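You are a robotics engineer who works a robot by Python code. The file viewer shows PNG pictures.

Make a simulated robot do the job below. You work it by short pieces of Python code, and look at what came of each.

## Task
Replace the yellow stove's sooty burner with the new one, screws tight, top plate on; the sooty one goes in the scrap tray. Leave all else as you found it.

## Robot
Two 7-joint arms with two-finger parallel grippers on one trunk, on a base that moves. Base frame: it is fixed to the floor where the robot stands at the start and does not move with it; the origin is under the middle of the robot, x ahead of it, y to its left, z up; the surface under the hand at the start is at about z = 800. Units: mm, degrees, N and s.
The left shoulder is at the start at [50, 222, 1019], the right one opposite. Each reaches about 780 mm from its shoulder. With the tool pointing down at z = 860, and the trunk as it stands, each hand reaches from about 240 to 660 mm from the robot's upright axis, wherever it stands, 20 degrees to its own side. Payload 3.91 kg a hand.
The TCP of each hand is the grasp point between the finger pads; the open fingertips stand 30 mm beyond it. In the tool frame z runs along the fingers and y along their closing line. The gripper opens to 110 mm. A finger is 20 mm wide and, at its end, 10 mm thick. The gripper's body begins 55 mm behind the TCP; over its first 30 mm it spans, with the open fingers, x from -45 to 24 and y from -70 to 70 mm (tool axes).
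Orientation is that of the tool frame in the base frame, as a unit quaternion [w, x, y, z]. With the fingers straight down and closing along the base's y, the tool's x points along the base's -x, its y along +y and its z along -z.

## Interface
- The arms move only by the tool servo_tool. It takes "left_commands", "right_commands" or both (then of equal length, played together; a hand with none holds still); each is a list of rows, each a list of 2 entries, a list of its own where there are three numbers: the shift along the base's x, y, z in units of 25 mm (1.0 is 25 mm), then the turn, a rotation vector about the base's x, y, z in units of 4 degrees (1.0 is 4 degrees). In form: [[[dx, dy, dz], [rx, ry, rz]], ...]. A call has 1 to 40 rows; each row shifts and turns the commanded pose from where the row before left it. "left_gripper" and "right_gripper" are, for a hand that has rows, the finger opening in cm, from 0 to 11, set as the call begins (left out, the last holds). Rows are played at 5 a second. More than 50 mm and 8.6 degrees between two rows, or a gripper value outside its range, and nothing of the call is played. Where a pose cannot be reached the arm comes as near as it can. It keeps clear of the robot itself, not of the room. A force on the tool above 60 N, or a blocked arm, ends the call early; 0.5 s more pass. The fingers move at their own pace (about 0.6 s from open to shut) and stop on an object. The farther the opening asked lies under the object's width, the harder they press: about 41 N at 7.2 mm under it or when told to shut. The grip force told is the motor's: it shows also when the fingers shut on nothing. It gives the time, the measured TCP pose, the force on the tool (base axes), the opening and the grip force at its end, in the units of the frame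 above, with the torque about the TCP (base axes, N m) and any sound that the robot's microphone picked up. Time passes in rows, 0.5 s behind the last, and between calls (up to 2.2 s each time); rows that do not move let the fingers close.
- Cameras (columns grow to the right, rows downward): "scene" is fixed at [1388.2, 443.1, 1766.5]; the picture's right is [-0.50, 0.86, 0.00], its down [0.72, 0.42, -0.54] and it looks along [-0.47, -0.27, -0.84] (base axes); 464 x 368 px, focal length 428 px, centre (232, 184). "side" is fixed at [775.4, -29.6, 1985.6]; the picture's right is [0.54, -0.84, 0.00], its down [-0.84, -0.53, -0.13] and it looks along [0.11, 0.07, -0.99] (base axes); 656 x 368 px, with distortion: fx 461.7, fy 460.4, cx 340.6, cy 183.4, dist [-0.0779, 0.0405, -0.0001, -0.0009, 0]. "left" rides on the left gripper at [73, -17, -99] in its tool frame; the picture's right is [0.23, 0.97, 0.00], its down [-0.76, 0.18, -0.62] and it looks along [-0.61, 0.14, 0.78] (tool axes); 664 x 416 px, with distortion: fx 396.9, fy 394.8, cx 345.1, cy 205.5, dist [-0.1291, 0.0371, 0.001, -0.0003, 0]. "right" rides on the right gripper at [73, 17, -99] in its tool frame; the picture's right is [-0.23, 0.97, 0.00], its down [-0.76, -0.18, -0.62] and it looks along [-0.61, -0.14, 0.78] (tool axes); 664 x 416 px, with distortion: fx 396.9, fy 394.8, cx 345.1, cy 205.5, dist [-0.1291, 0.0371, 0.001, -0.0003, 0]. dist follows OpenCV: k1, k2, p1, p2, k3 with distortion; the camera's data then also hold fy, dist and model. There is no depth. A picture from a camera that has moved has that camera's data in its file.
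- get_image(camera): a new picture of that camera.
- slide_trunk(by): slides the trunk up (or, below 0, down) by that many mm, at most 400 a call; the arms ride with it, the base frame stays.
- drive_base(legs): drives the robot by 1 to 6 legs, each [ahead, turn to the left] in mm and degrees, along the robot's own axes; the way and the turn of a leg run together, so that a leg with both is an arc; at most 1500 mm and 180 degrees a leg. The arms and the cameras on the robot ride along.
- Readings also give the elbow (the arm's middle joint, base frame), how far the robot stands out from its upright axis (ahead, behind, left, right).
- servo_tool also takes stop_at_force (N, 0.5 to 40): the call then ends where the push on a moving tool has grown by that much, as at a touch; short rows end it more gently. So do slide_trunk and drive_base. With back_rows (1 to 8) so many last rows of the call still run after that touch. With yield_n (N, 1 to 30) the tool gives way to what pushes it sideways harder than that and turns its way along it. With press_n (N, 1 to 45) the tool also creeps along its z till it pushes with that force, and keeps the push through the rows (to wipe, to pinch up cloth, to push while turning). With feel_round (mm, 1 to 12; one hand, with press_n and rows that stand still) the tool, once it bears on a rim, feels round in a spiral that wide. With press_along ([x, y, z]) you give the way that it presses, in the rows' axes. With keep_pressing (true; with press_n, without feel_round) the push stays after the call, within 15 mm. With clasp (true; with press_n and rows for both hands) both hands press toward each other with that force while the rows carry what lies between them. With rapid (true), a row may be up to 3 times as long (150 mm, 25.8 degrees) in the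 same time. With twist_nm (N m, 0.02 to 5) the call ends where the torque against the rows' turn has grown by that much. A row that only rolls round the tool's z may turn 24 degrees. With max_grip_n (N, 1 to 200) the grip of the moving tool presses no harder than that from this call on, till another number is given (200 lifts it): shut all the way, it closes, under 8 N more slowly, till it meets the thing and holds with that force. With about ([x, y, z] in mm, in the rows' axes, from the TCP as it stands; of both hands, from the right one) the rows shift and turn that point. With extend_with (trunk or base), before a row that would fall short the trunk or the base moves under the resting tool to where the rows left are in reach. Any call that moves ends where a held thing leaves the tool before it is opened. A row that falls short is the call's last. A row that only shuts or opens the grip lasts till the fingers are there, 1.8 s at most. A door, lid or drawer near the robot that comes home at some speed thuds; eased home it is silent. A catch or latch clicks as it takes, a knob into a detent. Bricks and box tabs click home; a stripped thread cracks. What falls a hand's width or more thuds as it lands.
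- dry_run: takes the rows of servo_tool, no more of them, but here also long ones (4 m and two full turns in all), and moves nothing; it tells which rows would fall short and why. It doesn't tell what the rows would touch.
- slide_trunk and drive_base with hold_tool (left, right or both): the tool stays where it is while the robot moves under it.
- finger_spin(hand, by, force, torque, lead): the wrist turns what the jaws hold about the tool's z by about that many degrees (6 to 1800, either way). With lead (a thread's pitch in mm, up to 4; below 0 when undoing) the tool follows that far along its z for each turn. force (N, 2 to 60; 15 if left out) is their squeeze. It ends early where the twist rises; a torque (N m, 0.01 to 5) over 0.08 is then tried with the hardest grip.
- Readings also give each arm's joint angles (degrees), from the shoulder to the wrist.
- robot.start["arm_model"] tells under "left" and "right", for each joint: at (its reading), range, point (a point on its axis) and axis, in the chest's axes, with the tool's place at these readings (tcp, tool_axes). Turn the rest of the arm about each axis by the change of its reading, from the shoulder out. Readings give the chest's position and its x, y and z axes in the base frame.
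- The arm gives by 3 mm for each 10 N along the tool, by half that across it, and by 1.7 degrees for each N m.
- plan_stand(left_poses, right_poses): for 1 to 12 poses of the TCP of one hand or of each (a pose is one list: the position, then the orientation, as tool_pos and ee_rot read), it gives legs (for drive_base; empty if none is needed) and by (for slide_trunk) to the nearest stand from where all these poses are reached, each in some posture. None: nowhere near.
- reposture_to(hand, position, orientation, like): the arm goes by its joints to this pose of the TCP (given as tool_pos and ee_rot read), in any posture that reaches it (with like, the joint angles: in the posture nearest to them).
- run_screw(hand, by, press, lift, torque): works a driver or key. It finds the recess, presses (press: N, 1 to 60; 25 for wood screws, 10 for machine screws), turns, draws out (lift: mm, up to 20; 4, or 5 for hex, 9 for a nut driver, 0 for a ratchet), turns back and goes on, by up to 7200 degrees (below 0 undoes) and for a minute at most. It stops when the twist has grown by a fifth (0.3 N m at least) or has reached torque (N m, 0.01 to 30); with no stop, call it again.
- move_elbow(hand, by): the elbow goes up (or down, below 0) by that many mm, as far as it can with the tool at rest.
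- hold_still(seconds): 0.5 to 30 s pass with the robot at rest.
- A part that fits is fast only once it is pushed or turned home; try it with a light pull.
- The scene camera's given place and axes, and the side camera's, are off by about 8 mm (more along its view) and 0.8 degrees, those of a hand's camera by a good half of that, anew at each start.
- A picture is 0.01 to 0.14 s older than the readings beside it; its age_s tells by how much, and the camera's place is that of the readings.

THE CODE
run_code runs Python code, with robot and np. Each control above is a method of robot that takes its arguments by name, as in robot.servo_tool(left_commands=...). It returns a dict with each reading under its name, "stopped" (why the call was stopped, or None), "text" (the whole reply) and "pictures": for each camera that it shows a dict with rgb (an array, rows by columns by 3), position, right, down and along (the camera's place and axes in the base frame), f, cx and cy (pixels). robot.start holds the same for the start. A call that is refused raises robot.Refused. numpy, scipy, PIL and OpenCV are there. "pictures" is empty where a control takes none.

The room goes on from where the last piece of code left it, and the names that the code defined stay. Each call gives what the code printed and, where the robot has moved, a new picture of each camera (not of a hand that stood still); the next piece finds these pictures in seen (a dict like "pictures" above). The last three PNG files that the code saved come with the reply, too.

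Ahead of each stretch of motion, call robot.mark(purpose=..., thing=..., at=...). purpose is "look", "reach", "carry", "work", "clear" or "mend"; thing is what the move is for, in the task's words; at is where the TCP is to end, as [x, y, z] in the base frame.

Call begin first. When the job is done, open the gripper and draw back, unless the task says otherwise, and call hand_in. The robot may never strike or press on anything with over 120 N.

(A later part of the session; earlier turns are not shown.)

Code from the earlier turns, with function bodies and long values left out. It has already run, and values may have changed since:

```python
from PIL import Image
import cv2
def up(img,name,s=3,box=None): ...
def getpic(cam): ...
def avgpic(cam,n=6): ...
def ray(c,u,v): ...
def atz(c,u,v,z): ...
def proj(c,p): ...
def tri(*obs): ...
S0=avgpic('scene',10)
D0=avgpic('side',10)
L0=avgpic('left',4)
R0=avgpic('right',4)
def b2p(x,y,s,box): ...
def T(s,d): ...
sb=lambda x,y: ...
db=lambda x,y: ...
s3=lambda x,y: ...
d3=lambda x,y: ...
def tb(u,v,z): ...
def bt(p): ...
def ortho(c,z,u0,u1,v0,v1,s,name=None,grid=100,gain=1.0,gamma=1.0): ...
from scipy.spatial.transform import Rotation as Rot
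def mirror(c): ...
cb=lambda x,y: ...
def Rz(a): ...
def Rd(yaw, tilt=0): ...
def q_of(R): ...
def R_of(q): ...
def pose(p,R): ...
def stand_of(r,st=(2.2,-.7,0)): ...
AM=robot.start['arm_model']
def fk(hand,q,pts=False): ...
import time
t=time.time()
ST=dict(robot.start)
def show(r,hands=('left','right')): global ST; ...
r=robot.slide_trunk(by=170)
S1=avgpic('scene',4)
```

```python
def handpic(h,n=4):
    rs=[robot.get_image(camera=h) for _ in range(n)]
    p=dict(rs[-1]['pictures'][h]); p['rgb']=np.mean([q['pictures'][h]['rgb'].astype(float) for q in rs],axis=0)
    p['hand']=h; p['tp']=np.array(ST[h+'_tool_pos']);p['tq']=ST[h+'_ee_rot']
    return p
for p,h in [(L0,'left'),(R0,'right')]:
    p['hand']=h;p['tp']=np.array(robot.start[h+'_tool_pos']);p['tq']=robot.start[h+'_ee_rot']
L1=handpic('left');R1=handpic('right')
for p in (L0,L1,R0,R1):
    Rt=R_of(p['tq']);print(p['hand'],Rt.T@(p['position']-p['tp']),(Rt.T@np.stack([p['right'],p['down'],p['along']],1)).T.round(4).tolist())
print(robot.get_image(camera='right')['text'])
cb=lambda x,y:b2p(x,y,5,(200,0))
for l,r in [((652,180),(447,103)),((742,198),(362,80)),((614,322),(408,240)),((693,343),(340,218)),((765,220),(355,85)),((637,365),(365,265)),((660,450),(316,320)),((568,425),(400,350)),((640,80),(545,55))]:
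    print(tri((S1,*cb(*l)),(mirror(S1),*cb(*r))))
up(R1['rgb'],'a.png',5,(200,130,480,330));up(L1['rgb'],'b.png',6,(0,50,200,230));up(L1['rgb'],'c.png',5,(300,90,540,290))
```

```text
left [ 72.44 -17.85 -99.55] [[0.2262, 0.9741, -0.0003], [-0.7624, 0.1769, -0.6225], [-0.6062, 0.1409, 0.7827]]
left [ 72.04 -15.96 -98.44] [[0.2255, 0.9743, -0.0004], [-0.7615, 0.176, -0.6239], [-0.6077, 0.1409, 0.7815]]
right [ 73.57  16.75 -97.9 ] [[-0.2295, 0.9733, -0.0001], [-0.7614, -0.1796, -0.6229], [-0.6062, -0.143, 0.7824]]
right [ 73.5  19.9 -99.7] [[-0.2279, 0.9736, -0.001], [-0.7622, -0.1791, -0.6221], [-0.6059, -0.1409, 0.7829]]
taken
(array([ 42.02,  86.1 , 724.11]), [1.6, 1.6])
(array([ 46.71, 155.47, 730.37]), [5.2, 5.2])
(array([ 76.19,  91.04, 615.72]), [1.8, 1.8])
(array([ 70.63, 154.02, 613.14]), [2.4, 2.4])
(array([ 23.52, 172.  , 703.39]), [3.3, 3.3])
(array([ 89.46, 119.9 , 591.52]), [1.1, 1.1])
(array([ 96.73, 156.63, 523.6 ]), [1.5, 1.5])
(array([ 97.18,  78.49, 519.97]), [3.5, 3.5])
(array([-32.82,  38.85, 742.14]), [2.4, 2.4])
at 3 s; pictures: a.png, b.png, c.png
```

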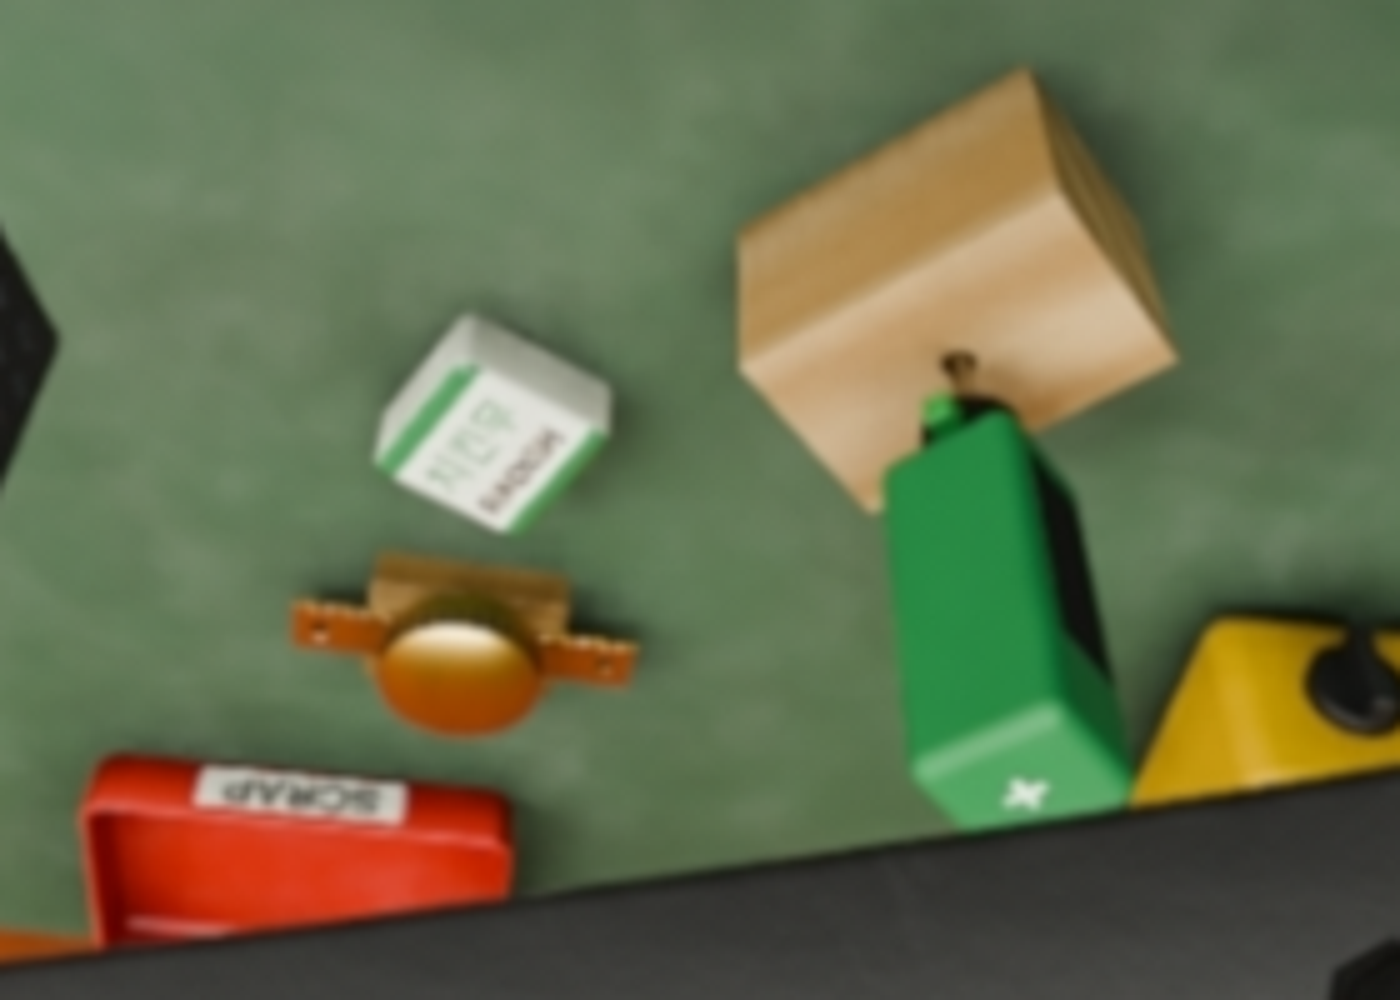

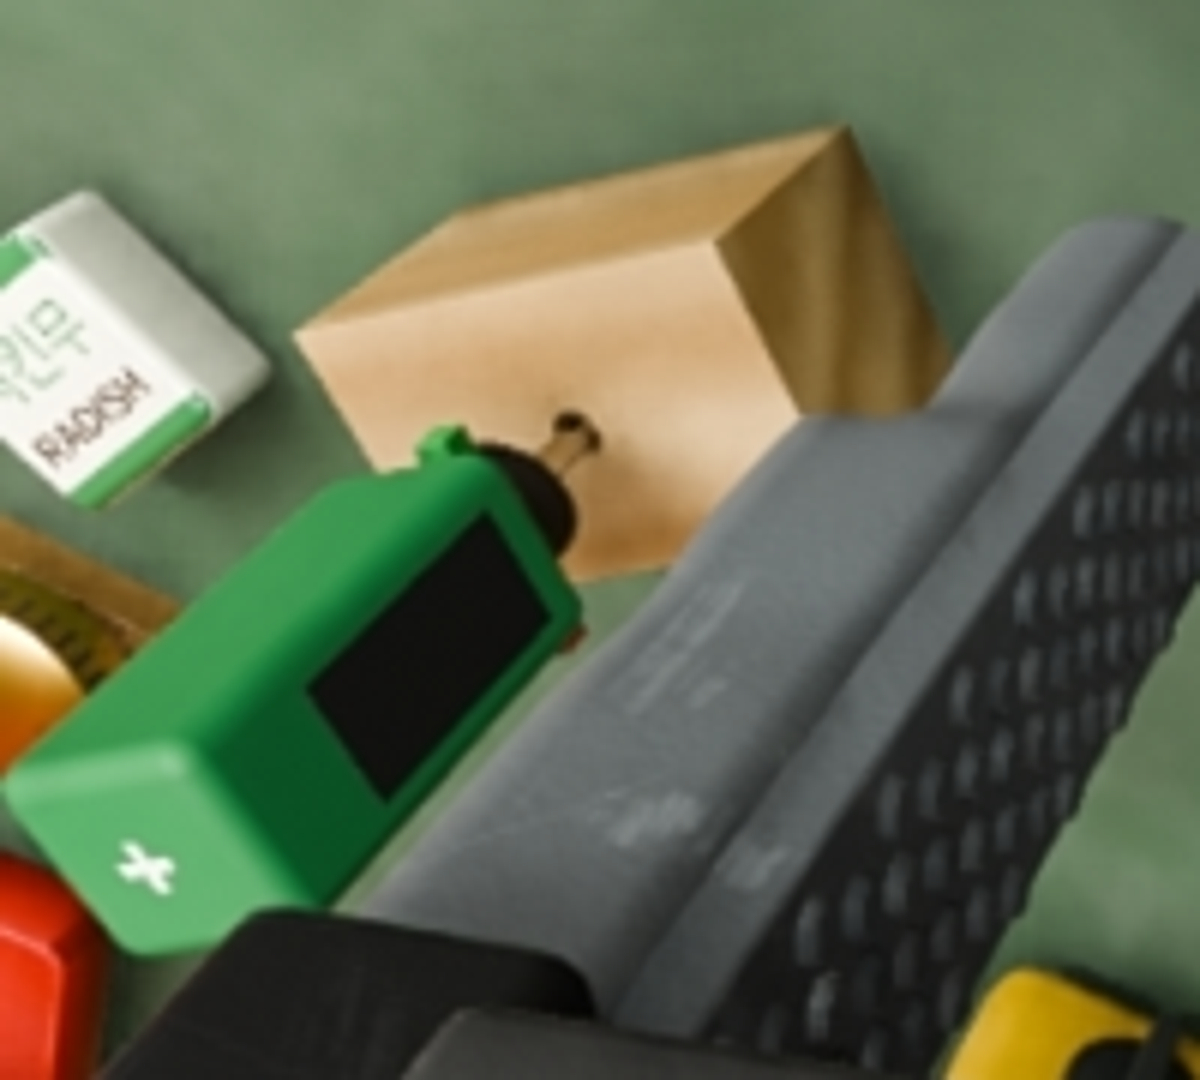

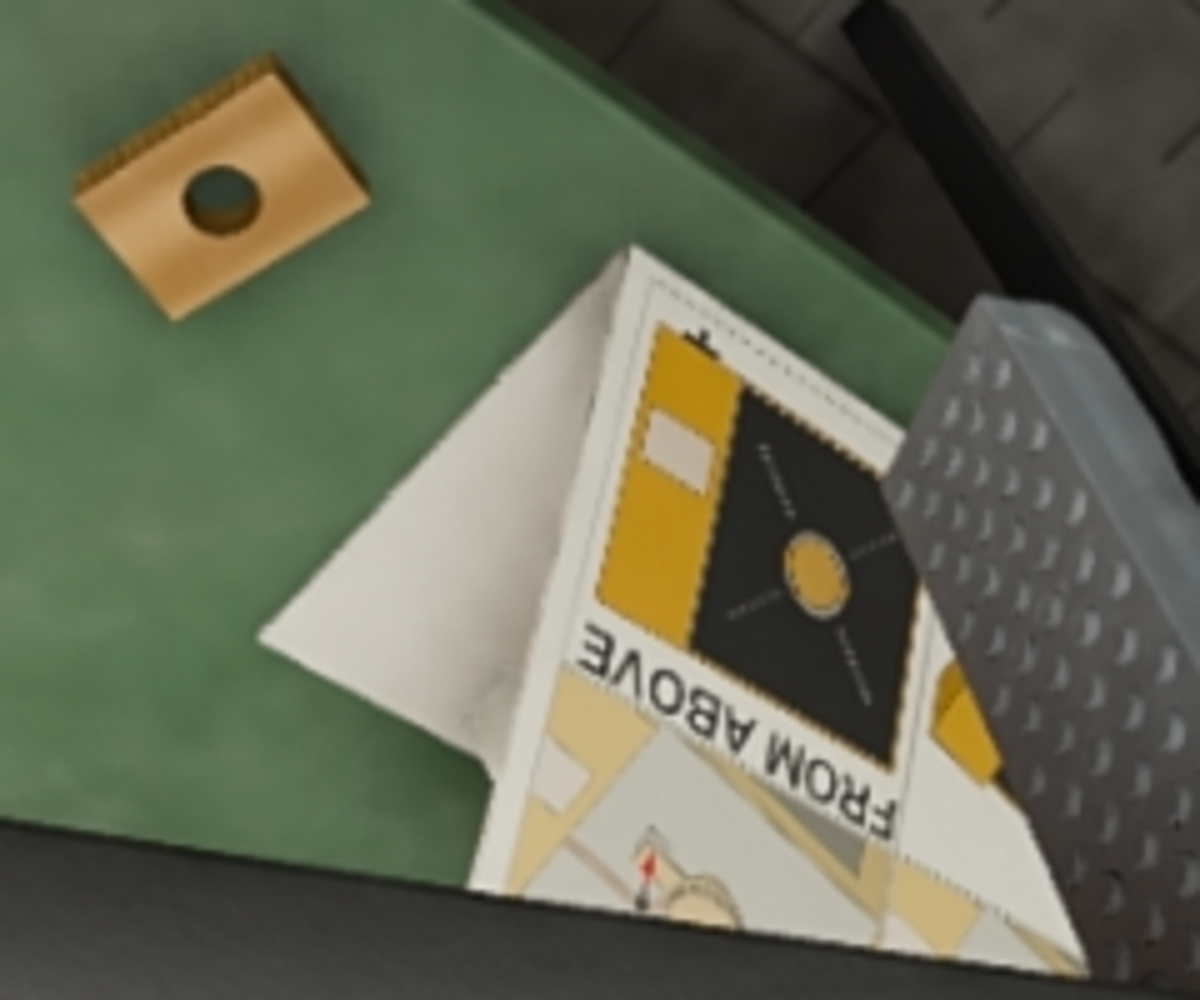

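```python
PICS=dict(S0=S0,D0=D0,L0=L0,R0=R0,L1=L1,R1=R1)
def sheet(items,name,half=14,s=10,cols=5,gamma=.8):
    tiles=[]
    for lab,c,u,v in items:
        M=np.float32([[1/s,0,u-half],[0,1/s,v-half]])
        t=cv2.warpAffine(np.asarray(c['rgb'],np.float32),M,(2*half*s,2*half*s),flags=cv2.INTER_CUBIC|cv2.WARP_INVERSE_MAP)
        t=(255*(np.clip(t,0,255)/255)**gamma).astype(np.uint8).copy();m=half*s
        for a,b in [((m-22,m),(m-7,m)),((m+7,m),(m+22,m)),((m,m-22),(m,m-7)),((m,m+7),(m,m+22))]: cv2.line(t,a,b,(0,255,255),1)
        t[m,m]=(255,0,255)
        cv2.putText(t,lab,(3,14),0,.5,(255,255,0),1);t[:1]=255;t[:,:1]=255;tiles.append(t)
    while len(tiles)%cols: tiles.append(np.zeros_like(tiles[0]))
    Image.fromarray(np.vstack([np.hstack(tiles[i:i+cols]) for i in range(0,len(tiles),cols)])).save(name)
OBS={}
def ob(pt,pic,uv): OBS[(pt,pic)]=np.array(uv,float)
s12=lambda x,y:b2p(x,y,12,(165,10)); d14=lambda x,y:b2p(x,y,14,(310,300)); r5=lambda x,y:b2p(x,y,5,(200,130)); l6=lambda x,y:b2p(x,y,6,(0,50)); l8=lambda x,y:b2p(x,y,8,(0,120)); l5=lambda x,y:b2p(x,y,5,(300,90))
s6=lambda x,y:b2p(x,y,6,(85,105)); d6=lambda x,y:b2p(x,y,6,(265,70))
ob('stA','S0',s12(125,818));ob('stA','D0',d14(783,292));ob('stA','R1',r5(872,514))
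ob('stB','S0',s12(545,858));ob('stB','D0',d14(167,181));ob('stB','R1',r5(1179,358))
ob('stC','S0',s12(590,655));ob('stC','D0',d14(93,598));ob('stC','R1',r5(1058,187));ob('stC','L1',l6(716,240));ob('stC','L0',l8(310,356))
ob('stD','S0',s12(175,620));ob('stD','D0',d14(708,716));ob('stD','R1',r5(740,367));ob('stD','L1',l6(293,334))
ob('stCb','R1',r5(1029,68));ob('stCb','L1',l6(846,123));ob('stCb','L0',l8(610,66));ob('stCb','R0',(423,217.5))
ob('stDb','R1',r5(739,238));ob('stDb','L1',l6(455,215));ob('stDb','R0',(348.5,254))
ob('cross','S0',s12(300,198));ob('cross','D0',d14(441,646));ob('cross','R1',r5(1026,795));ob('cross','L1',l6(146,868))
ob('sthole','R1',r5(958,365));ob('sthole','L1',l6(577,432));ob('sthole','L0',l8(128,653));ob('sthole','S0',s12(356,732))
ob('nh1','S0',sb(641,585));ob('nh1','D0',db(748,344));ob('nh1','R1',r5(603,662))
ob('nh2','S0',sb(543,470));ob('nh2','D0',db(891,553));ob('nh2','R1',r5(318,629))
ob('b1','L1',l5(277,72));ob('b2','L1',l5(371,204));ob('b3','L1',l5(176,321));ob('b4','L1',l5(73,200));ob('bh','L1',l5(222,201))
ob('b1','D0',d3(535,699));ob('b2','D0',d3(523,652));ob('b3','D0',d3(591,633));ob('b4','D0',d3(602,680));ob('bh','D0',d3(562,665))
ob('b1','S0',s3(915,329));ob('b2','S0',s3(935,364));ob('b3','S0',s3(867,383));ob('b4','S0',s3(848,346));ob('bh','S0',s3(891,355))
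ob('b1','L0',(357,170));ob('b2','L0',(384,203));ob('b3','L0',(332,230));ob('b4','L0',(305,202));ob('bh','L0',(344.5,202.5))
ob('card','L1',l5(257,637));ob('card','S0',s3(863,512));ob('card','D0',d3(614,498))
ob('svNL','S0',s6(1038,570));ob('svNL','D0',d6(76,434));ob('svFL','S0',s6(499,951));ob('svFL','D0',d6(584,76))
ob('h1','S0',s6(836,959));ob('h1','D0',d6(297,172));ob('h2','S0',s6(938,943));ob('h2','D0',d6(206,180))
ob('tNR','R0',(46,17));ob('tNR','S0',sb(1016,25));ob('tFR','S0',s3(49,258));ob('tFR','D0',d3(1409,851))
ob('bargreen','R1',r5(938,404));ob('bargreen','L1',l6(442,438))
ob('barred','S0',s12(327,692));ob('barred','D0',d14(468,303))
it=[(f'{a} {b}',PICS[b],*uv) for (a,b),uv in OBS.items()]
print(len(it))
sheet(it[:24],'a.png',10,12,6);sheet(it[24:48],'b.png',10,12,6);sheet(it[48:],'c.png',10,12,6)
```

```text
75
at 3 s; pictures: a.png, b.png, c.png
```

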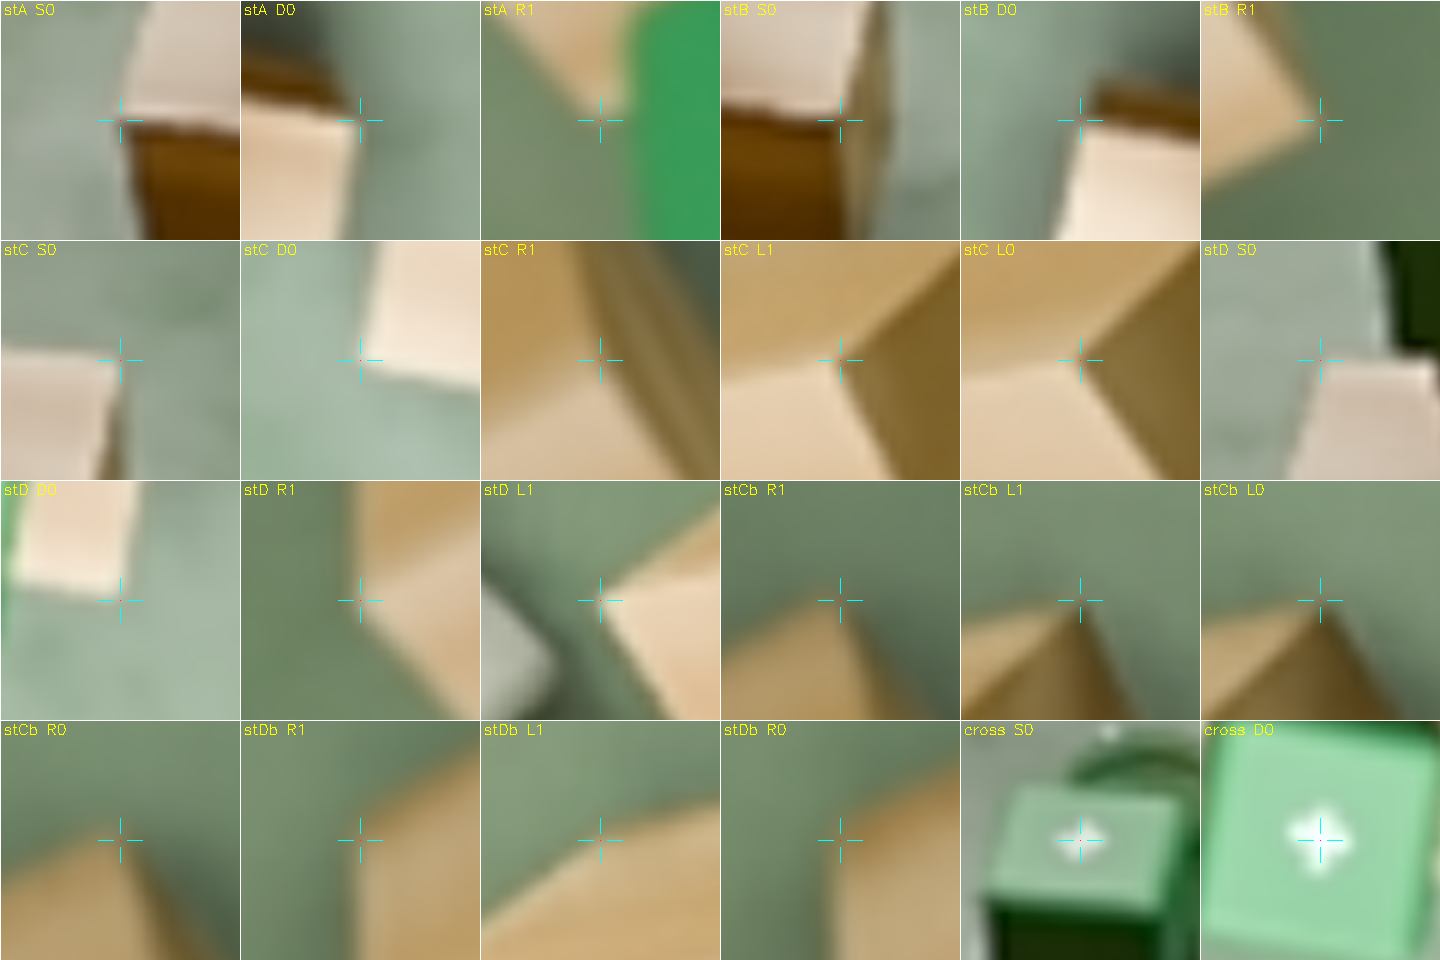

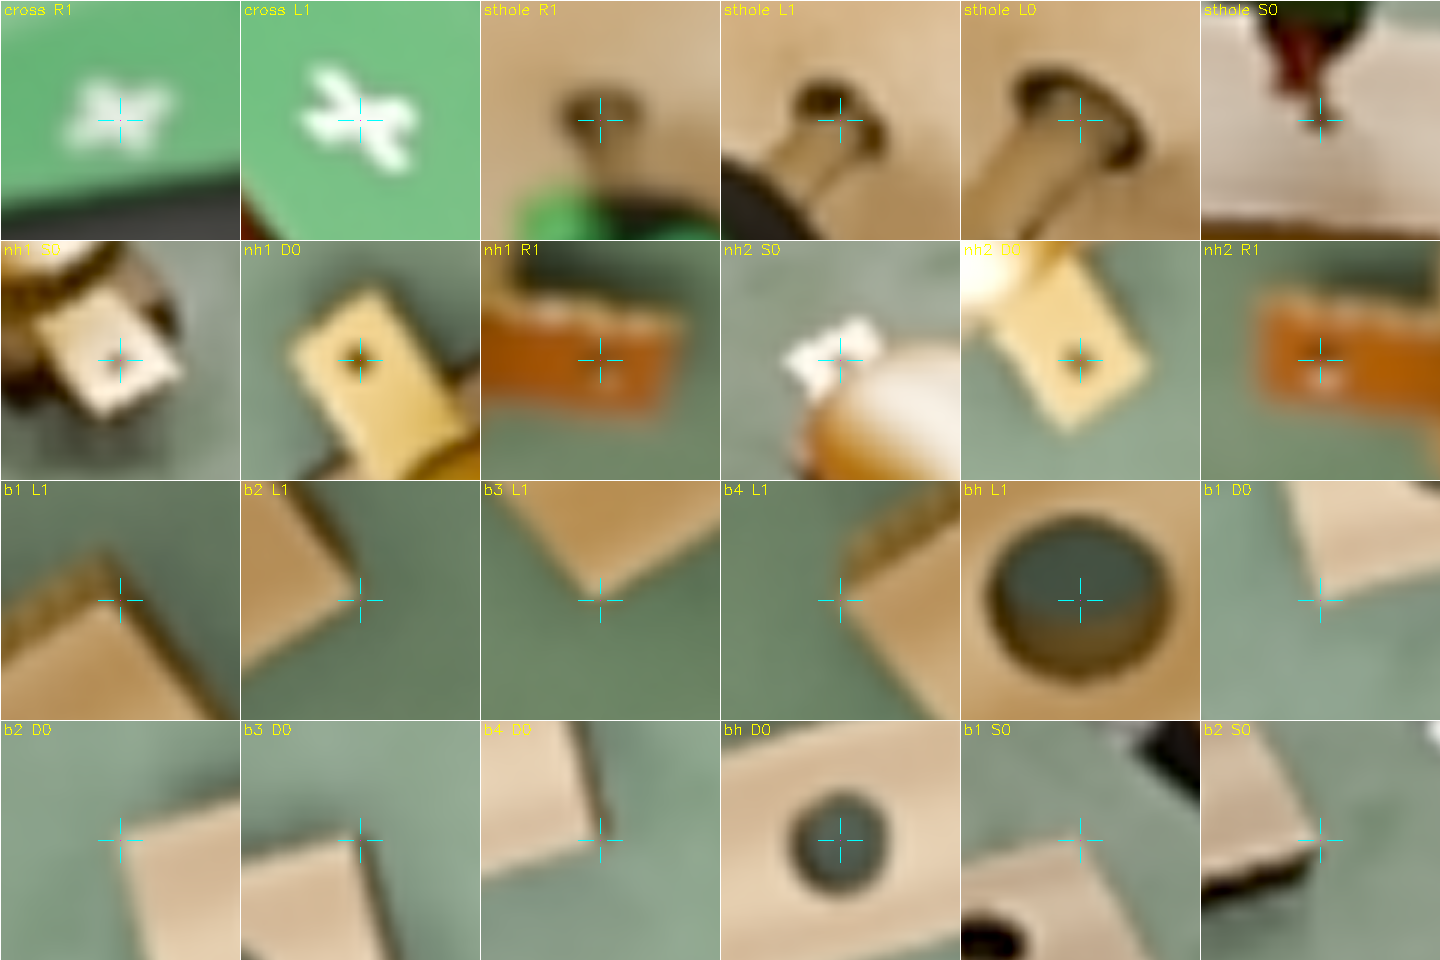

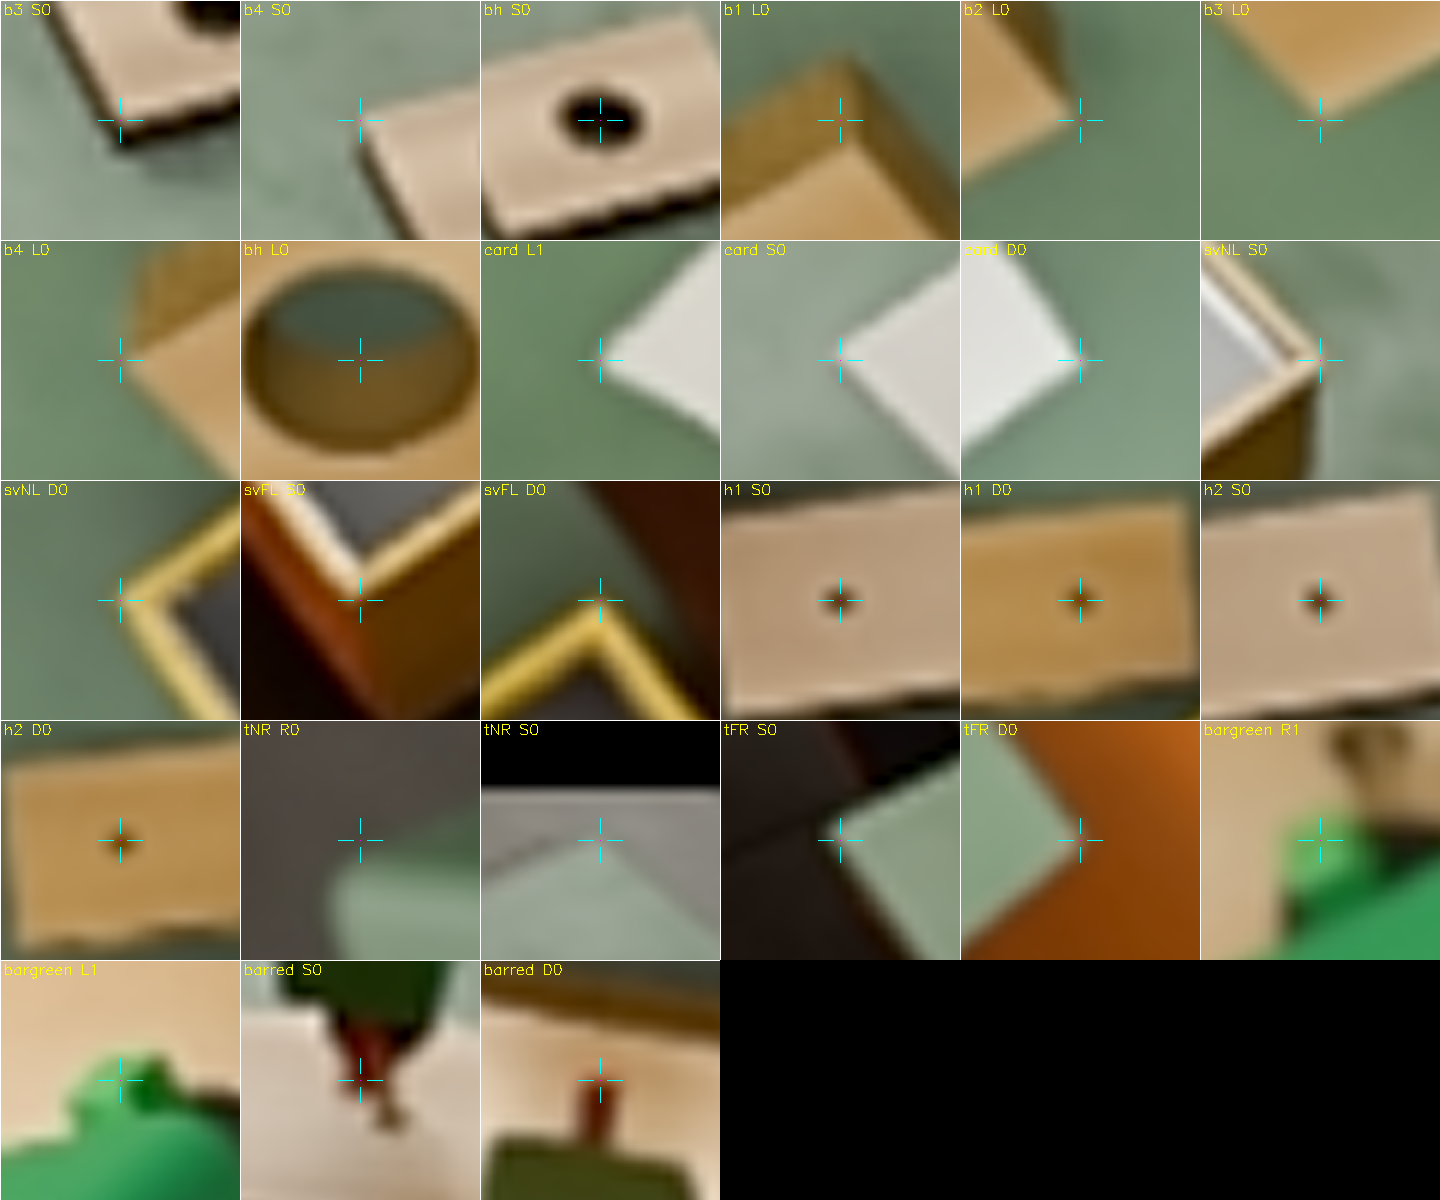

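```python
from scipy.optimize import least_squares
def nudge(pt,pic,dx,dy,s=12): OBS[(pt,pic)]=OBS[(pt,pic)]+np.array([dx,dy])/s
nudge('stC','R1',2,12);nudge('b1','L0',12,17);nudge('b2','L0',-5,0);nudge('b1','L1',-6,-6);nudge('stA','S0',-2,-5);nudge('stB','S0',0,-3);nudge('stA','R1',5,5)
for k in [('tNR','R0'),('tNR','S0'),('nh2','S0')]: OBS.pop(k)
SIG={'bargreen':1.,'barred':1.}
CAMP={'left':np.array([73,-17,-99.]),'right':np.array([73,17,-99.])}
def camkey(n): return {'S':'scene','D':'side','L':'left','R':'right'}[n[0]]
def corr(c,x,e=None):
    m=dict(c);B=np.stack([c['right'],c['down'],c['along']],1)
    u_,s_,vt=np.linalg.svd(B);B=u_@vt
    pos=np.array(c['position'],float)
    if 'tp' in c: pos=(pos+c['tp']+R_of(c['tq'])@CAMP[c['hand']])/2
    B2=B@Rot.from_rotvec(np.radians(x[3:6])).as_matrix();pos=pos+B@x[:3]
    if e is not None: B2=Rot.from_rotvec(np.radians(e[3:])).as_matrix()@B2;pos=pos+e[:3]
    m['position']=pos;m['right'],m['down'],m['along']=B2.T
    return m
CAL={k:np.zeros(6) for k in ['scene','side','left','right']};EPS={};PT={};EXTRA=[]
def cam(n): return corr(PICS[n],CAL[camkey(n)],EPS.get(n))
def ba(verbose=True):
    cnt={}
    for a,b in OBS: cnt[a]=cnt.get(a,0)+1
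    pts=[a for a in cnt if cnt[a]>1];hp=sorted({b for a,b in OBS if b[0] in 'LR'})
    for a in pts:
        if a not in PT: PT[a]=tri(*[(cam(b),*uv) for (aa,b),uv in OBS.items() if aa==a])[0]
    ks=list(CAL)
    x0=np.concatenate([CAL[k] for k in ks]+[EPS.get(n,np.zeros(6)) for n in hp]+[PT[a] for a in pts])
    by={}
    for (a,b),uv in OBS.items():
        if a in pts: by.setdefault(b,[]).append((a,uv))
    def unpack(x):
        for i,k in enumerate(ks): CAL[k]=x[6*i:6*i+6].copy()
        for i,n in enumerate(hp): EPS[n]=x[24+6*i:30+6*i].copy()
        o=24+6*len(hp)
        for i,a in enumerate(pts): PT[a]=x[o+3*i:o+3*i+3].copy()
    def f(x):
        unpack(x);res=[]
        for b,l in by.items():
            pr=np.atleast_2d(proj(cam(b),[PT[a] for a,_ in l]))
            res.append(((pr-np.array([uv for _,uv in l]))/np.array([SIG.get(a,.35) for a,_ in l])[:,None]).ravel())
        for k in ks: res.append(CAL[k]/(np.array([6,6,10,.6,.6,.6]) if k in('scene','side') else np.array([3,3,5,.35,.35,.35])))
        for n in hp: res.append(EPS[n]/np.array([.7,.7,.7,.08,.08,.08]))
        for g in EXTRA: res.append(np.atleast_1d(g()))
        return np.concatenate(res)
    s=least_squares(f,x0,loss='soft_l1',f_scale=2.,x_scale='jac');unpack(s.x)
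    cov=np.linalg.inv(s.jac.T@s.jac);sd=np.sqrt(np.diag(cov));o=24+6*len(hp)
    if verbose:
        print('cost',s.cost,len(s.fun)-len(x0))
        for i,k in enumerate(ks): print(k,CAL[k],'+-',sd[6*i:6*i+6])
        for i,a in enumerate(pts):
            if verbose is True or a in verbose: print(a,PT[a],'uv',bt(PT[a]),'+-',sd[o+3*i:o+3*i+3].round(1))
        for (a,b),uv in OBS.items():
            if a in pts:
                e=proj(cam(b),PT[a])-uv
                if np.linalg.norm(e)>.9: print('  res',a,b,e)
ba()
```

```text
cost 20.18704646070251 75
scene [ 1.48 -0.42  9.82 -0.35 -0.26  0.62] +- [4.22 5.17 6.02 0.27 0.2  0.25]
side [ 3.15 -1.9  -5.77 -0.24  0.16  0.43] +- [3.87 4.43 4.83 0.25 0.23 0.21]
left [-0.58  1.32 -3.87 -0.08  0.13  0.12] +- [2.41 2.42 3.57 0.22 0.24 0.21]
right [ 0.78 -1.65  2.88 -0.42  0.09 -0.3 ] +- [2.42 2.51 3.61 0.27 0.24 0.24]
stA [ 650.47 -182.69  867.75] uv [672.4   66.07 867.75] +- [3.6 2.9 4. ]
stB [610.49 -84.83 865.69] uv [599.6  142.72 865.69] +- [3.5 2.7 3.9]
stC [ 544.94 -111.84  866.35] uv [548.34  93.75 866.35] +- [3.3 2.7 3.8]
stD [ 584.59 -209.99  867.05] uv [620.94  16.71 867.05] +- [3.5 2.9 4. ]
stCb [ 544.31 -112.26  798.81] uv [547.91  93.13 798.81] +- [3.4 2.8 4.1]
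stDb [ 585.36 -210.28  799.21] uv [621.76  16.71 799.21] +- [3.7 3.  4.4]
cross [ 598.72 -146.62 1024.72] uv [ 611.08   80.88 1024.72] +- [3.2 2.5 3.4]
sthole [ 597.66 -148.14  866.86] uv [610.64  79.08 866.86] +- [3.4 2.8 3.9]
nh1 [ 749.79 -298.62  815.35] uv [807.05  -5.86 815.35] +- [4.  3.4 4.4]
nh2 [ 707.94 -393.89  817.47] uv [ 802.66 -109.83  817.47] +- [4.1 3.7 4.7]
b1 [526.49 187.37 809.66] uv [422.46 365.82 809.66] +- [3.5 2.8 4.1]
b2 [559.82 224.57 811.64] uv [440.01 412.58 811.64] +- [3.6 2.9 4.1]
b3 [612.59 177.62 810.76] uv [506.23 388.01 810.76] +- [3.6 2.9 4. ]
b4 [579.06 140.18 810.11] uv [488.58 340.95 810.11] +- [3.5 2.8 4. ]
bh [569.6  182.63 810.54] uv [464.35 377.06 810.54] +- [3.6 2.8 4.1]
card [740.44 235.1  796.57] uv [604.46 488.01 796.57] +- [3.9 3.1 4.1]
svNL [903.38 228.26 874.23] uv [758.75 540.82 874.23] +- [4.2 3.3 3.9]
svFL [1144.4   132.05  874.99] uv [1018.26  538.73  874.99] +- [4.9 3.7 4.1]
h1 [1062.46  225.89  805.82] uv [907.83 596.4  805.82] +- [4.8 3.7 4.3]
h2 [1037.54  257.8   807.7 ] uv [873.02 617.07 807.7 ] +- [4.7 3.7 4.3]
tFR [ 864.86 -656.38  790.44] uv [1044.21 -297.38  790.44] +- [4.9 5.  5.7]
bargreen [ 579.07 -154.34  905.8 ] uv [595.58  66.55 905.8 ] +- [4.  3.  4.7]
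barred [ 626.13 -134.77  908.13] uv [632.32 101.88 908.13] +- [4.2 3.5 6.2]
at 3 s; pictures: none, as the robot has not moved
```

```python
robot.mark(purpose='reach',thing='electric screwdriver',at=[598.7,-146.6,1010.])
r=robot.drive_base(legs=[[100*np.radians(63.7),63.7],[148.,0.],[89.4*np.radians(110),-110.]]);show(r)
print(bt(r['robot x, y, heading']))
```

```text
t 11.5 stopped: None
left pos [665.1, 37.2, 1223.9] uv [ 606.15  276.26 1223.9 ] z [-0.0008, -0.0018, -1.0] yaw -45.3 F [0.0, -0.6, 0.4] T [-0.02, -0.03, -0.01] w 110.0 g 0.1 q [110.3, 35.5, -71.8, 100.2, -66.4, 115.2, -107.1] elb [ 614.95  534.49 1283.  ]
right pos [408.3, -115.9, 1221.3] uv [ 422.51   40.33 1221.3 ] z [-0.0008, -0.0018, -1.0] yaw -45.2 F [-0.9, 0.4, 0.0] T [-0.01, -0.03, 0.0] w 110.0 g 0.0 q [110.4, 41.4, -65.6, 115.6, -57.0, 115.1, -94.8] elb [ 284.15 -177.4  1280.2 ]
base [299.2, 206.0, -45.1] chest [299.1, 208.0, 1189.2] {'cut short': 'leg 3'}
[203.93 300.61 -45.1 ]
at 11 s; pictures: scene, right, left, side
```

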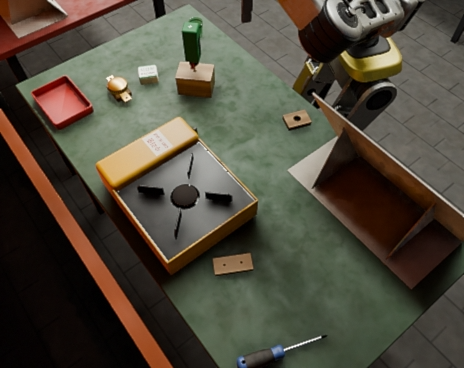

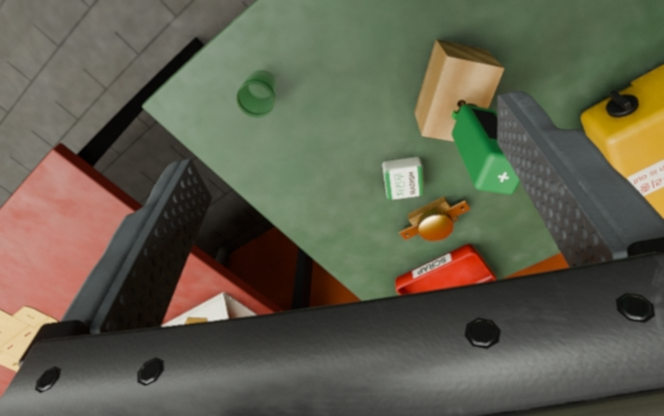

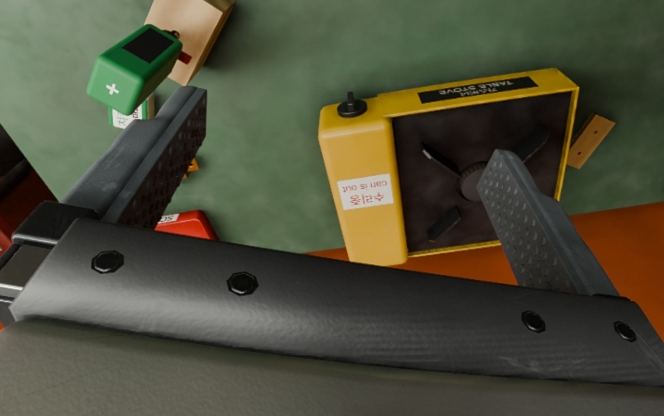

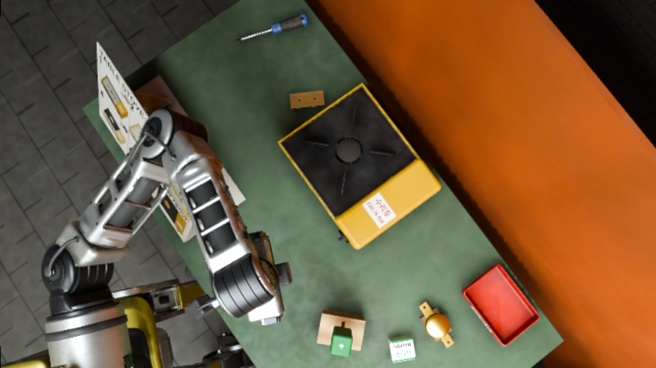

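```python
print(r['text'])
PICS['L2']=handpic('left');PICS['R2']=handpic('right');PICS['S2']=avgpic('scene',5);PICS['D2']=avgpic('side',5)
def pred(pic,pts,name,half=10,s=12,cols=6):
    it=[]
    for a in pts:
        if (a,pic) not in OBS: PEND[(a,pic)]=proj(cam(pic),PT[a])
        it.append((f'{a} {pic}',PICS[pic],*(OBS.get((a,pic),PEND.get((a,pic))))))
    if name: sheet(it,name,half,s,cols)
    return it
PEND={}
def acc(pt,pic,dx,dy,s=12): OBS[(pt,pic)]=PEND[(pt,pic)]+np.array([dx,dy])/s
sheet(pred('L2',['cross','stA','sthole','svNL','h1','h2','barred'],None)+pred('R2',['cross','stC','stD','stCb','stDb','stB','sthole','nh1','nh2','bargreen'],None),'a.png',10,12,6)
up(255*(PICS['D2']['rgb']/255)**.7,'b.png',6,(60,230,290,368));up(255*(PICS['S2']['rgb']/255)**.7,'c.png',7,(270,0,440,150))
```

```text
time_s: 11.5
left_tool_pos: [665.1, 37.2, 1223.9]
left_ee_rot: [0.0, 0.385, 0.923, -0.001]
left_ft_force: [0.0, -0.6, 0.4]
left_torque: [-0.02, -0.03, -0.01]
left_gripper_width: 110.0
left_grip_force: 0.1
left_joint angles: [110.3, 35.5, -71.8, 100.2, -66.4, 115.2, -107.1]
left_elbow: [767.1, 274.6, 1283.0]
right_tool_pos: [408.3, -115.9, 1221.3]
right_ee_rot: [0.0, 0.384, 0.923, -0.001]
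right_ft_force: [-0.9, 0.4, 0.0]
right_torque: [-0.01, -0.03, 0.0]
right_gripper_width: 110.0
right_grip_force: 0.0
right_joint angles: [110.4, 41.4, -65.6, 115.6, -57.0, 115.1, -94.8]
right_elbow: [200.3, -268.5, 1280.2]
trunk travel left (down, up): [-431.0, 51.0]
robot x, y, heading: [299.2, 206.0, -45.1]
stands out: [424.0, 293.0, 447.0, 474.0]
chest position: [299.1, 208.0, 1189.2]
chest axes: [[0.7046, -0.7096, 0.0], [0.7096, 0.7046, -0.0001], [0.0001, 0.0001, 1.0]]
cut short: leg 3
at 11 s; pictures: a.png, b.png, c.png
```

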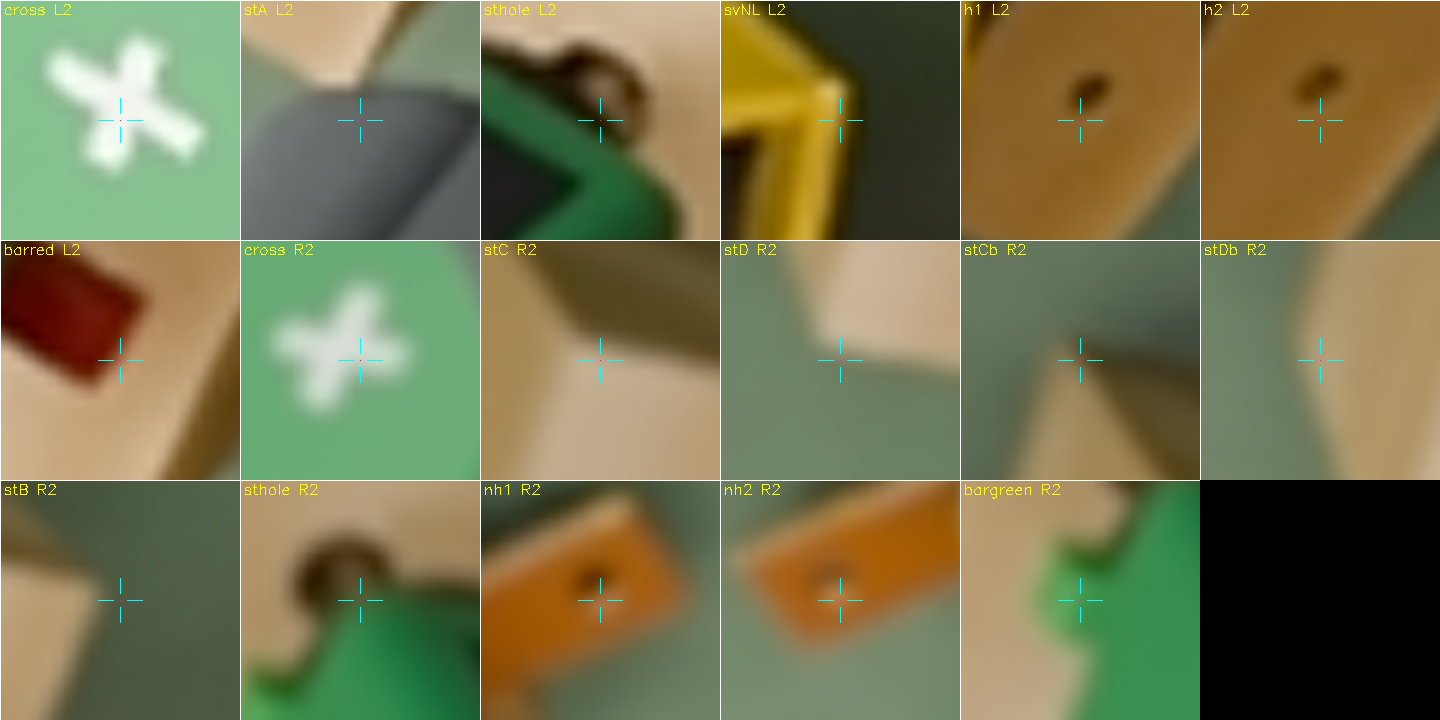

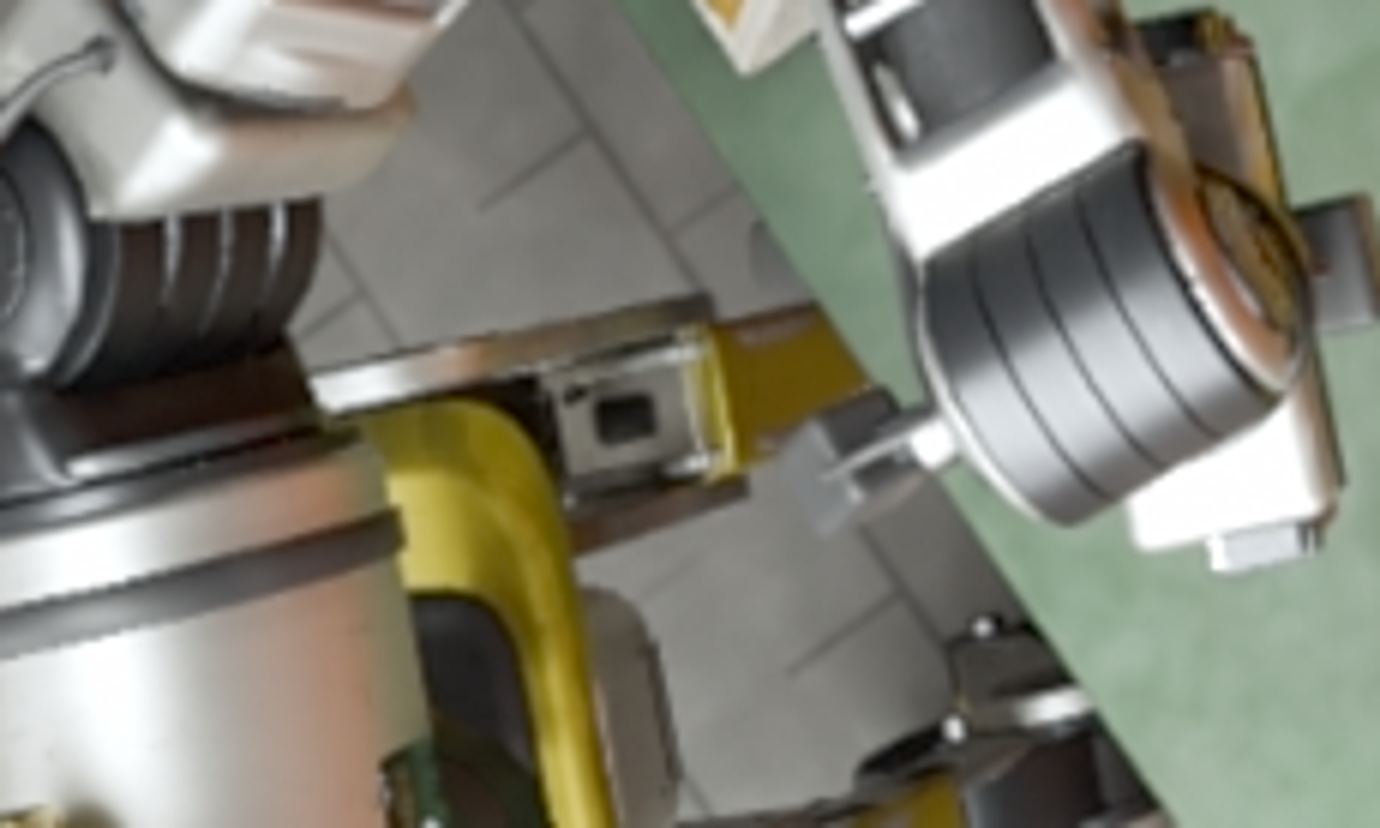

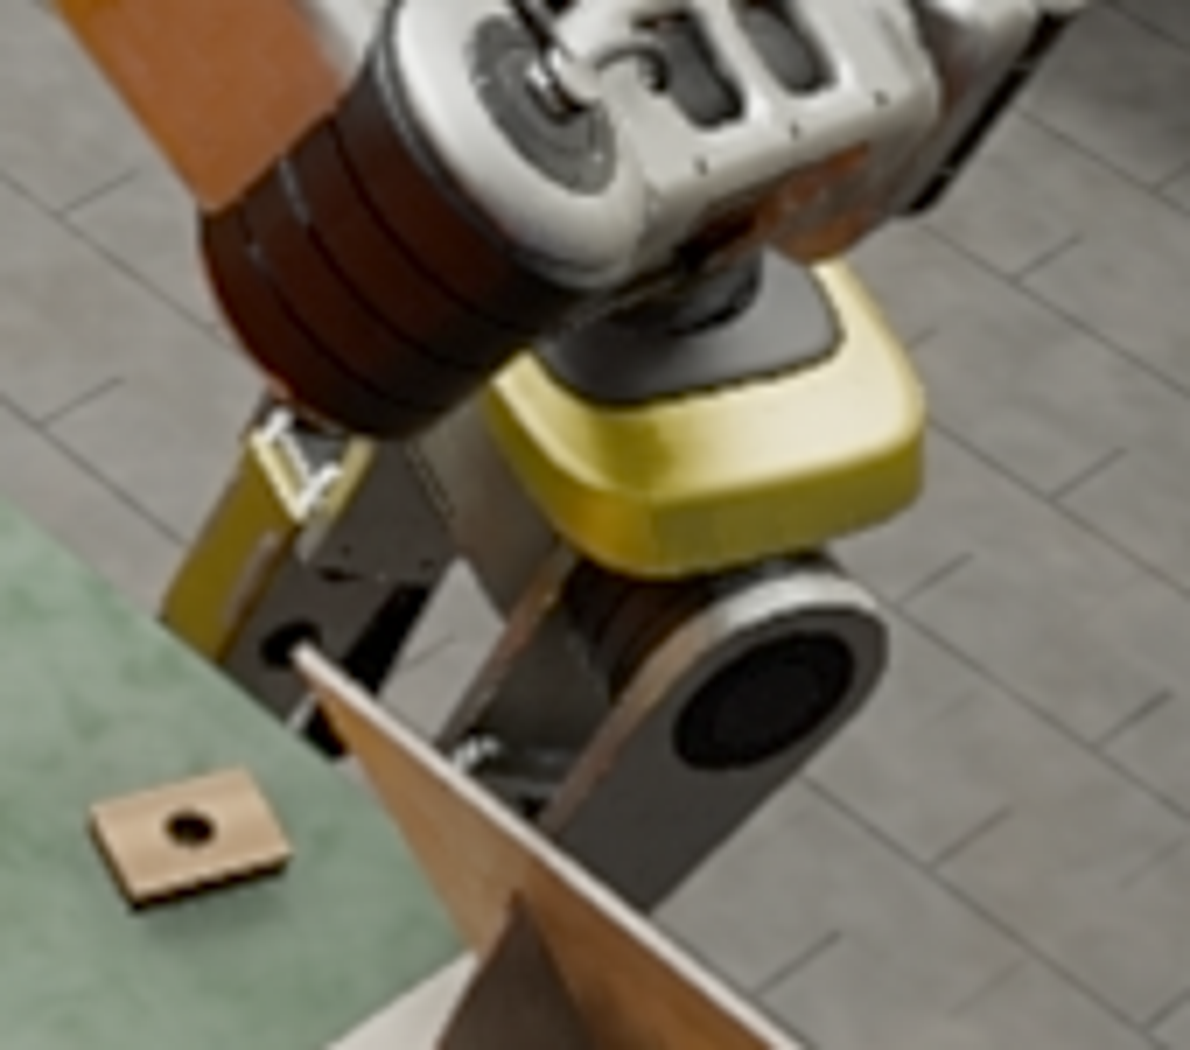

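```python
for a,dx,dy in [('cross',3,-16),('sthole',-1,-19),('svNL',7,-38),('h1',10,-29),('h2',-1,-35)]: acc(a,'L2',dx,dy)
for a,dx,dy in [('cross',-18,-13),('stC',-24,-22),('stD',-26,-17),('stCb',-19,-21),('stB',-17,-16),('sthole',-15,-17),('nh1',-2,-14),('nh2',-6,-15)]: acc(a,'R2',dx,dy)
ba()
def to_robot(p,st=None):
    x,y,h=st or ST['robot x, y, heading']; return Rz(-h)@(np.array(p)-[x,y,0])
dd=lambda x,y:b2p(x,y,6,(60,230)); ss=lambda x,y:b2p(x,y,7,(270,0))
for z in (0,100,200): print('grey',to_robot(atz(cam('D2'),*dd(760,250),z)))
print('thigh top',to_robot(atz(cam('D2'),*dd(718,330),725)),to_robot(atz(cam('D2'),*dd(712,292),705)),to_robot(atz(cam('D2'),*dd(820,305),625)))
for z in (0,100,200): print('grey0',atz(cam('S0'),*b2p(910,570,5,(160,0)),z))
d=np.abs(PICS['D2']['rgb']-D0['rgb']).max(2);up(np.clip(d*4,0,255),'a.png',2)
ortho(cam('L2'),872,730,1040,180,660,3,'b.png',50,gamma=.55)
ortho(cam('D0'),872,730,1040,180,660,3,'c.png',50,gamma=.55)
```

```text
cost 26.442262451049785 101
scene [ 2.85  0.21 11.01 -0.26 -0.19  0.41] +- [4.03 4.96 5.51 0.25 0.16 0.21]
side [ 3.28 -2.3  -4.98 -0.26  0.01  0.31] +- [3.43 4.04 4.24 0.21 0.18 0.19]
left [-0.07  1.83 -4.94 -0.13  0.21  0.18] +- [1.74 2.08 2.71 0.16 0.2  0.18]
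right [ 2.46 -2.22  2.89 -0.48  0.15 -0.12] +- [1.54 2.1  2.72 0.17 0.18 0.2 ]
stA [ 649.81 -180.69  868.89] uv [671.06  67.7  868.89] +- [1.7 1.5 3.8]
stB [609.84 -83.19 867.46] uv [598.4  144.02 867.46] +- [1.6 1.5 3.7]
stC [ 544.14 -109.93  867.87] uv [546.91  95.24 867.87] +- [1.4 1.3 3.7]
stD [ 583.68 -208.07  868.08] uv [619.39  18.16 868.08] +- [1.5 1.3 3.8]
stCb [ 543.58 -110.13  800.65] uv [546.46  94.85 800.65] +- [1.5 1.4 3.9]
stDb [ 584.5  -207.9   800.81] uv [620.09  18.62 800.81] +- [1.8 1.4 4.2]
cross [ 598.34 -145.2  1025.47] uv [ 610.21   82.07 1025.47] +- [1.4 1.3 3.3]
sthole [ 596.97 -146.16  868.28] uv [609.28  80.67 868.28] +- [1.5 1.3 3.7]
nh1 [ 749.43 -296.01  816.42] uv [805.76  -3.56 816.42] +- [2.1 1.8 4.2]
nh2 [ 707.75 -391.48  817.51] uv [ 801.61 -107.65  817.51] +- [2.1 2.  4.5]
b1 [525.35 188.63 812.49] uv [420.95 366.58 812.49] +- [2.  2.2 3.7]
b2 [558.57 225.73 814.51] uv [438.42 413.21 814.51] +- [2.1 2.3 3.6]
b3 [611.32 179.   813.38] uv [504.54 388.84 813.38] +- [2.1 2.2 3.7]
b4 [577.89 141.65 812.67] uv [486.96 341.89 812.67] +- [2.  2.  3.7]
bh [568.38 183.95 813.26] uv [462.74 377.85 813.26] +- [2.  2.2 3.7]
card [738.82 236.58 799.17] uv [602.41 488.8  799.17] +- [2.5 2.6 3.7]
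svNL [901.14 230.53 875.24] uv [755.84 542.12 875.24] +- [2.8 2.7 3.4]
svFL [1142.26  134.82  875.61] uv [1015.26  540.53  875.61] +- [3.5 3.1 3.8]
h1 [1060.11  228.54  807.43] uv [904.67 598.02 807.43] +- [3.4 3.1 3.7]
h2 [1034.95  259.92  807.97] uv [869.84 618.11 807.97] +- [3.4 3.2 3.7]
tFR [ 864.83 -652.96  790.25] uv [1042.94 -294.21  790.25] +- [3.  3.4 5.4]
bargreen [ 578.27 -152.4   907.17] uv [594.13  68.07 907.17] +- [2.6 1.9 4.6]
barred [ 625.53 -132.91  909.46] uv [631.08 103.39 909.46] +- [2.9 2.6 6.1]
grey [-168.75  190.62    0.  ]
grey [-134.82  189.68  100.  ]
grey [-100.9   188.74  200.  ]
thigh top [ 51.49 152.57 725.  ] [ 44.82 169.9  705.  ] [ 67.26 152.18 625.  ]
grey0 [-282.56  159.55   -0.  ]
grey0 [-187.85  175.66  100.  ]
grey0 [-93.13 191.77 200.  ]
at 11 s; pictures: a.png, b.png, c.png
```

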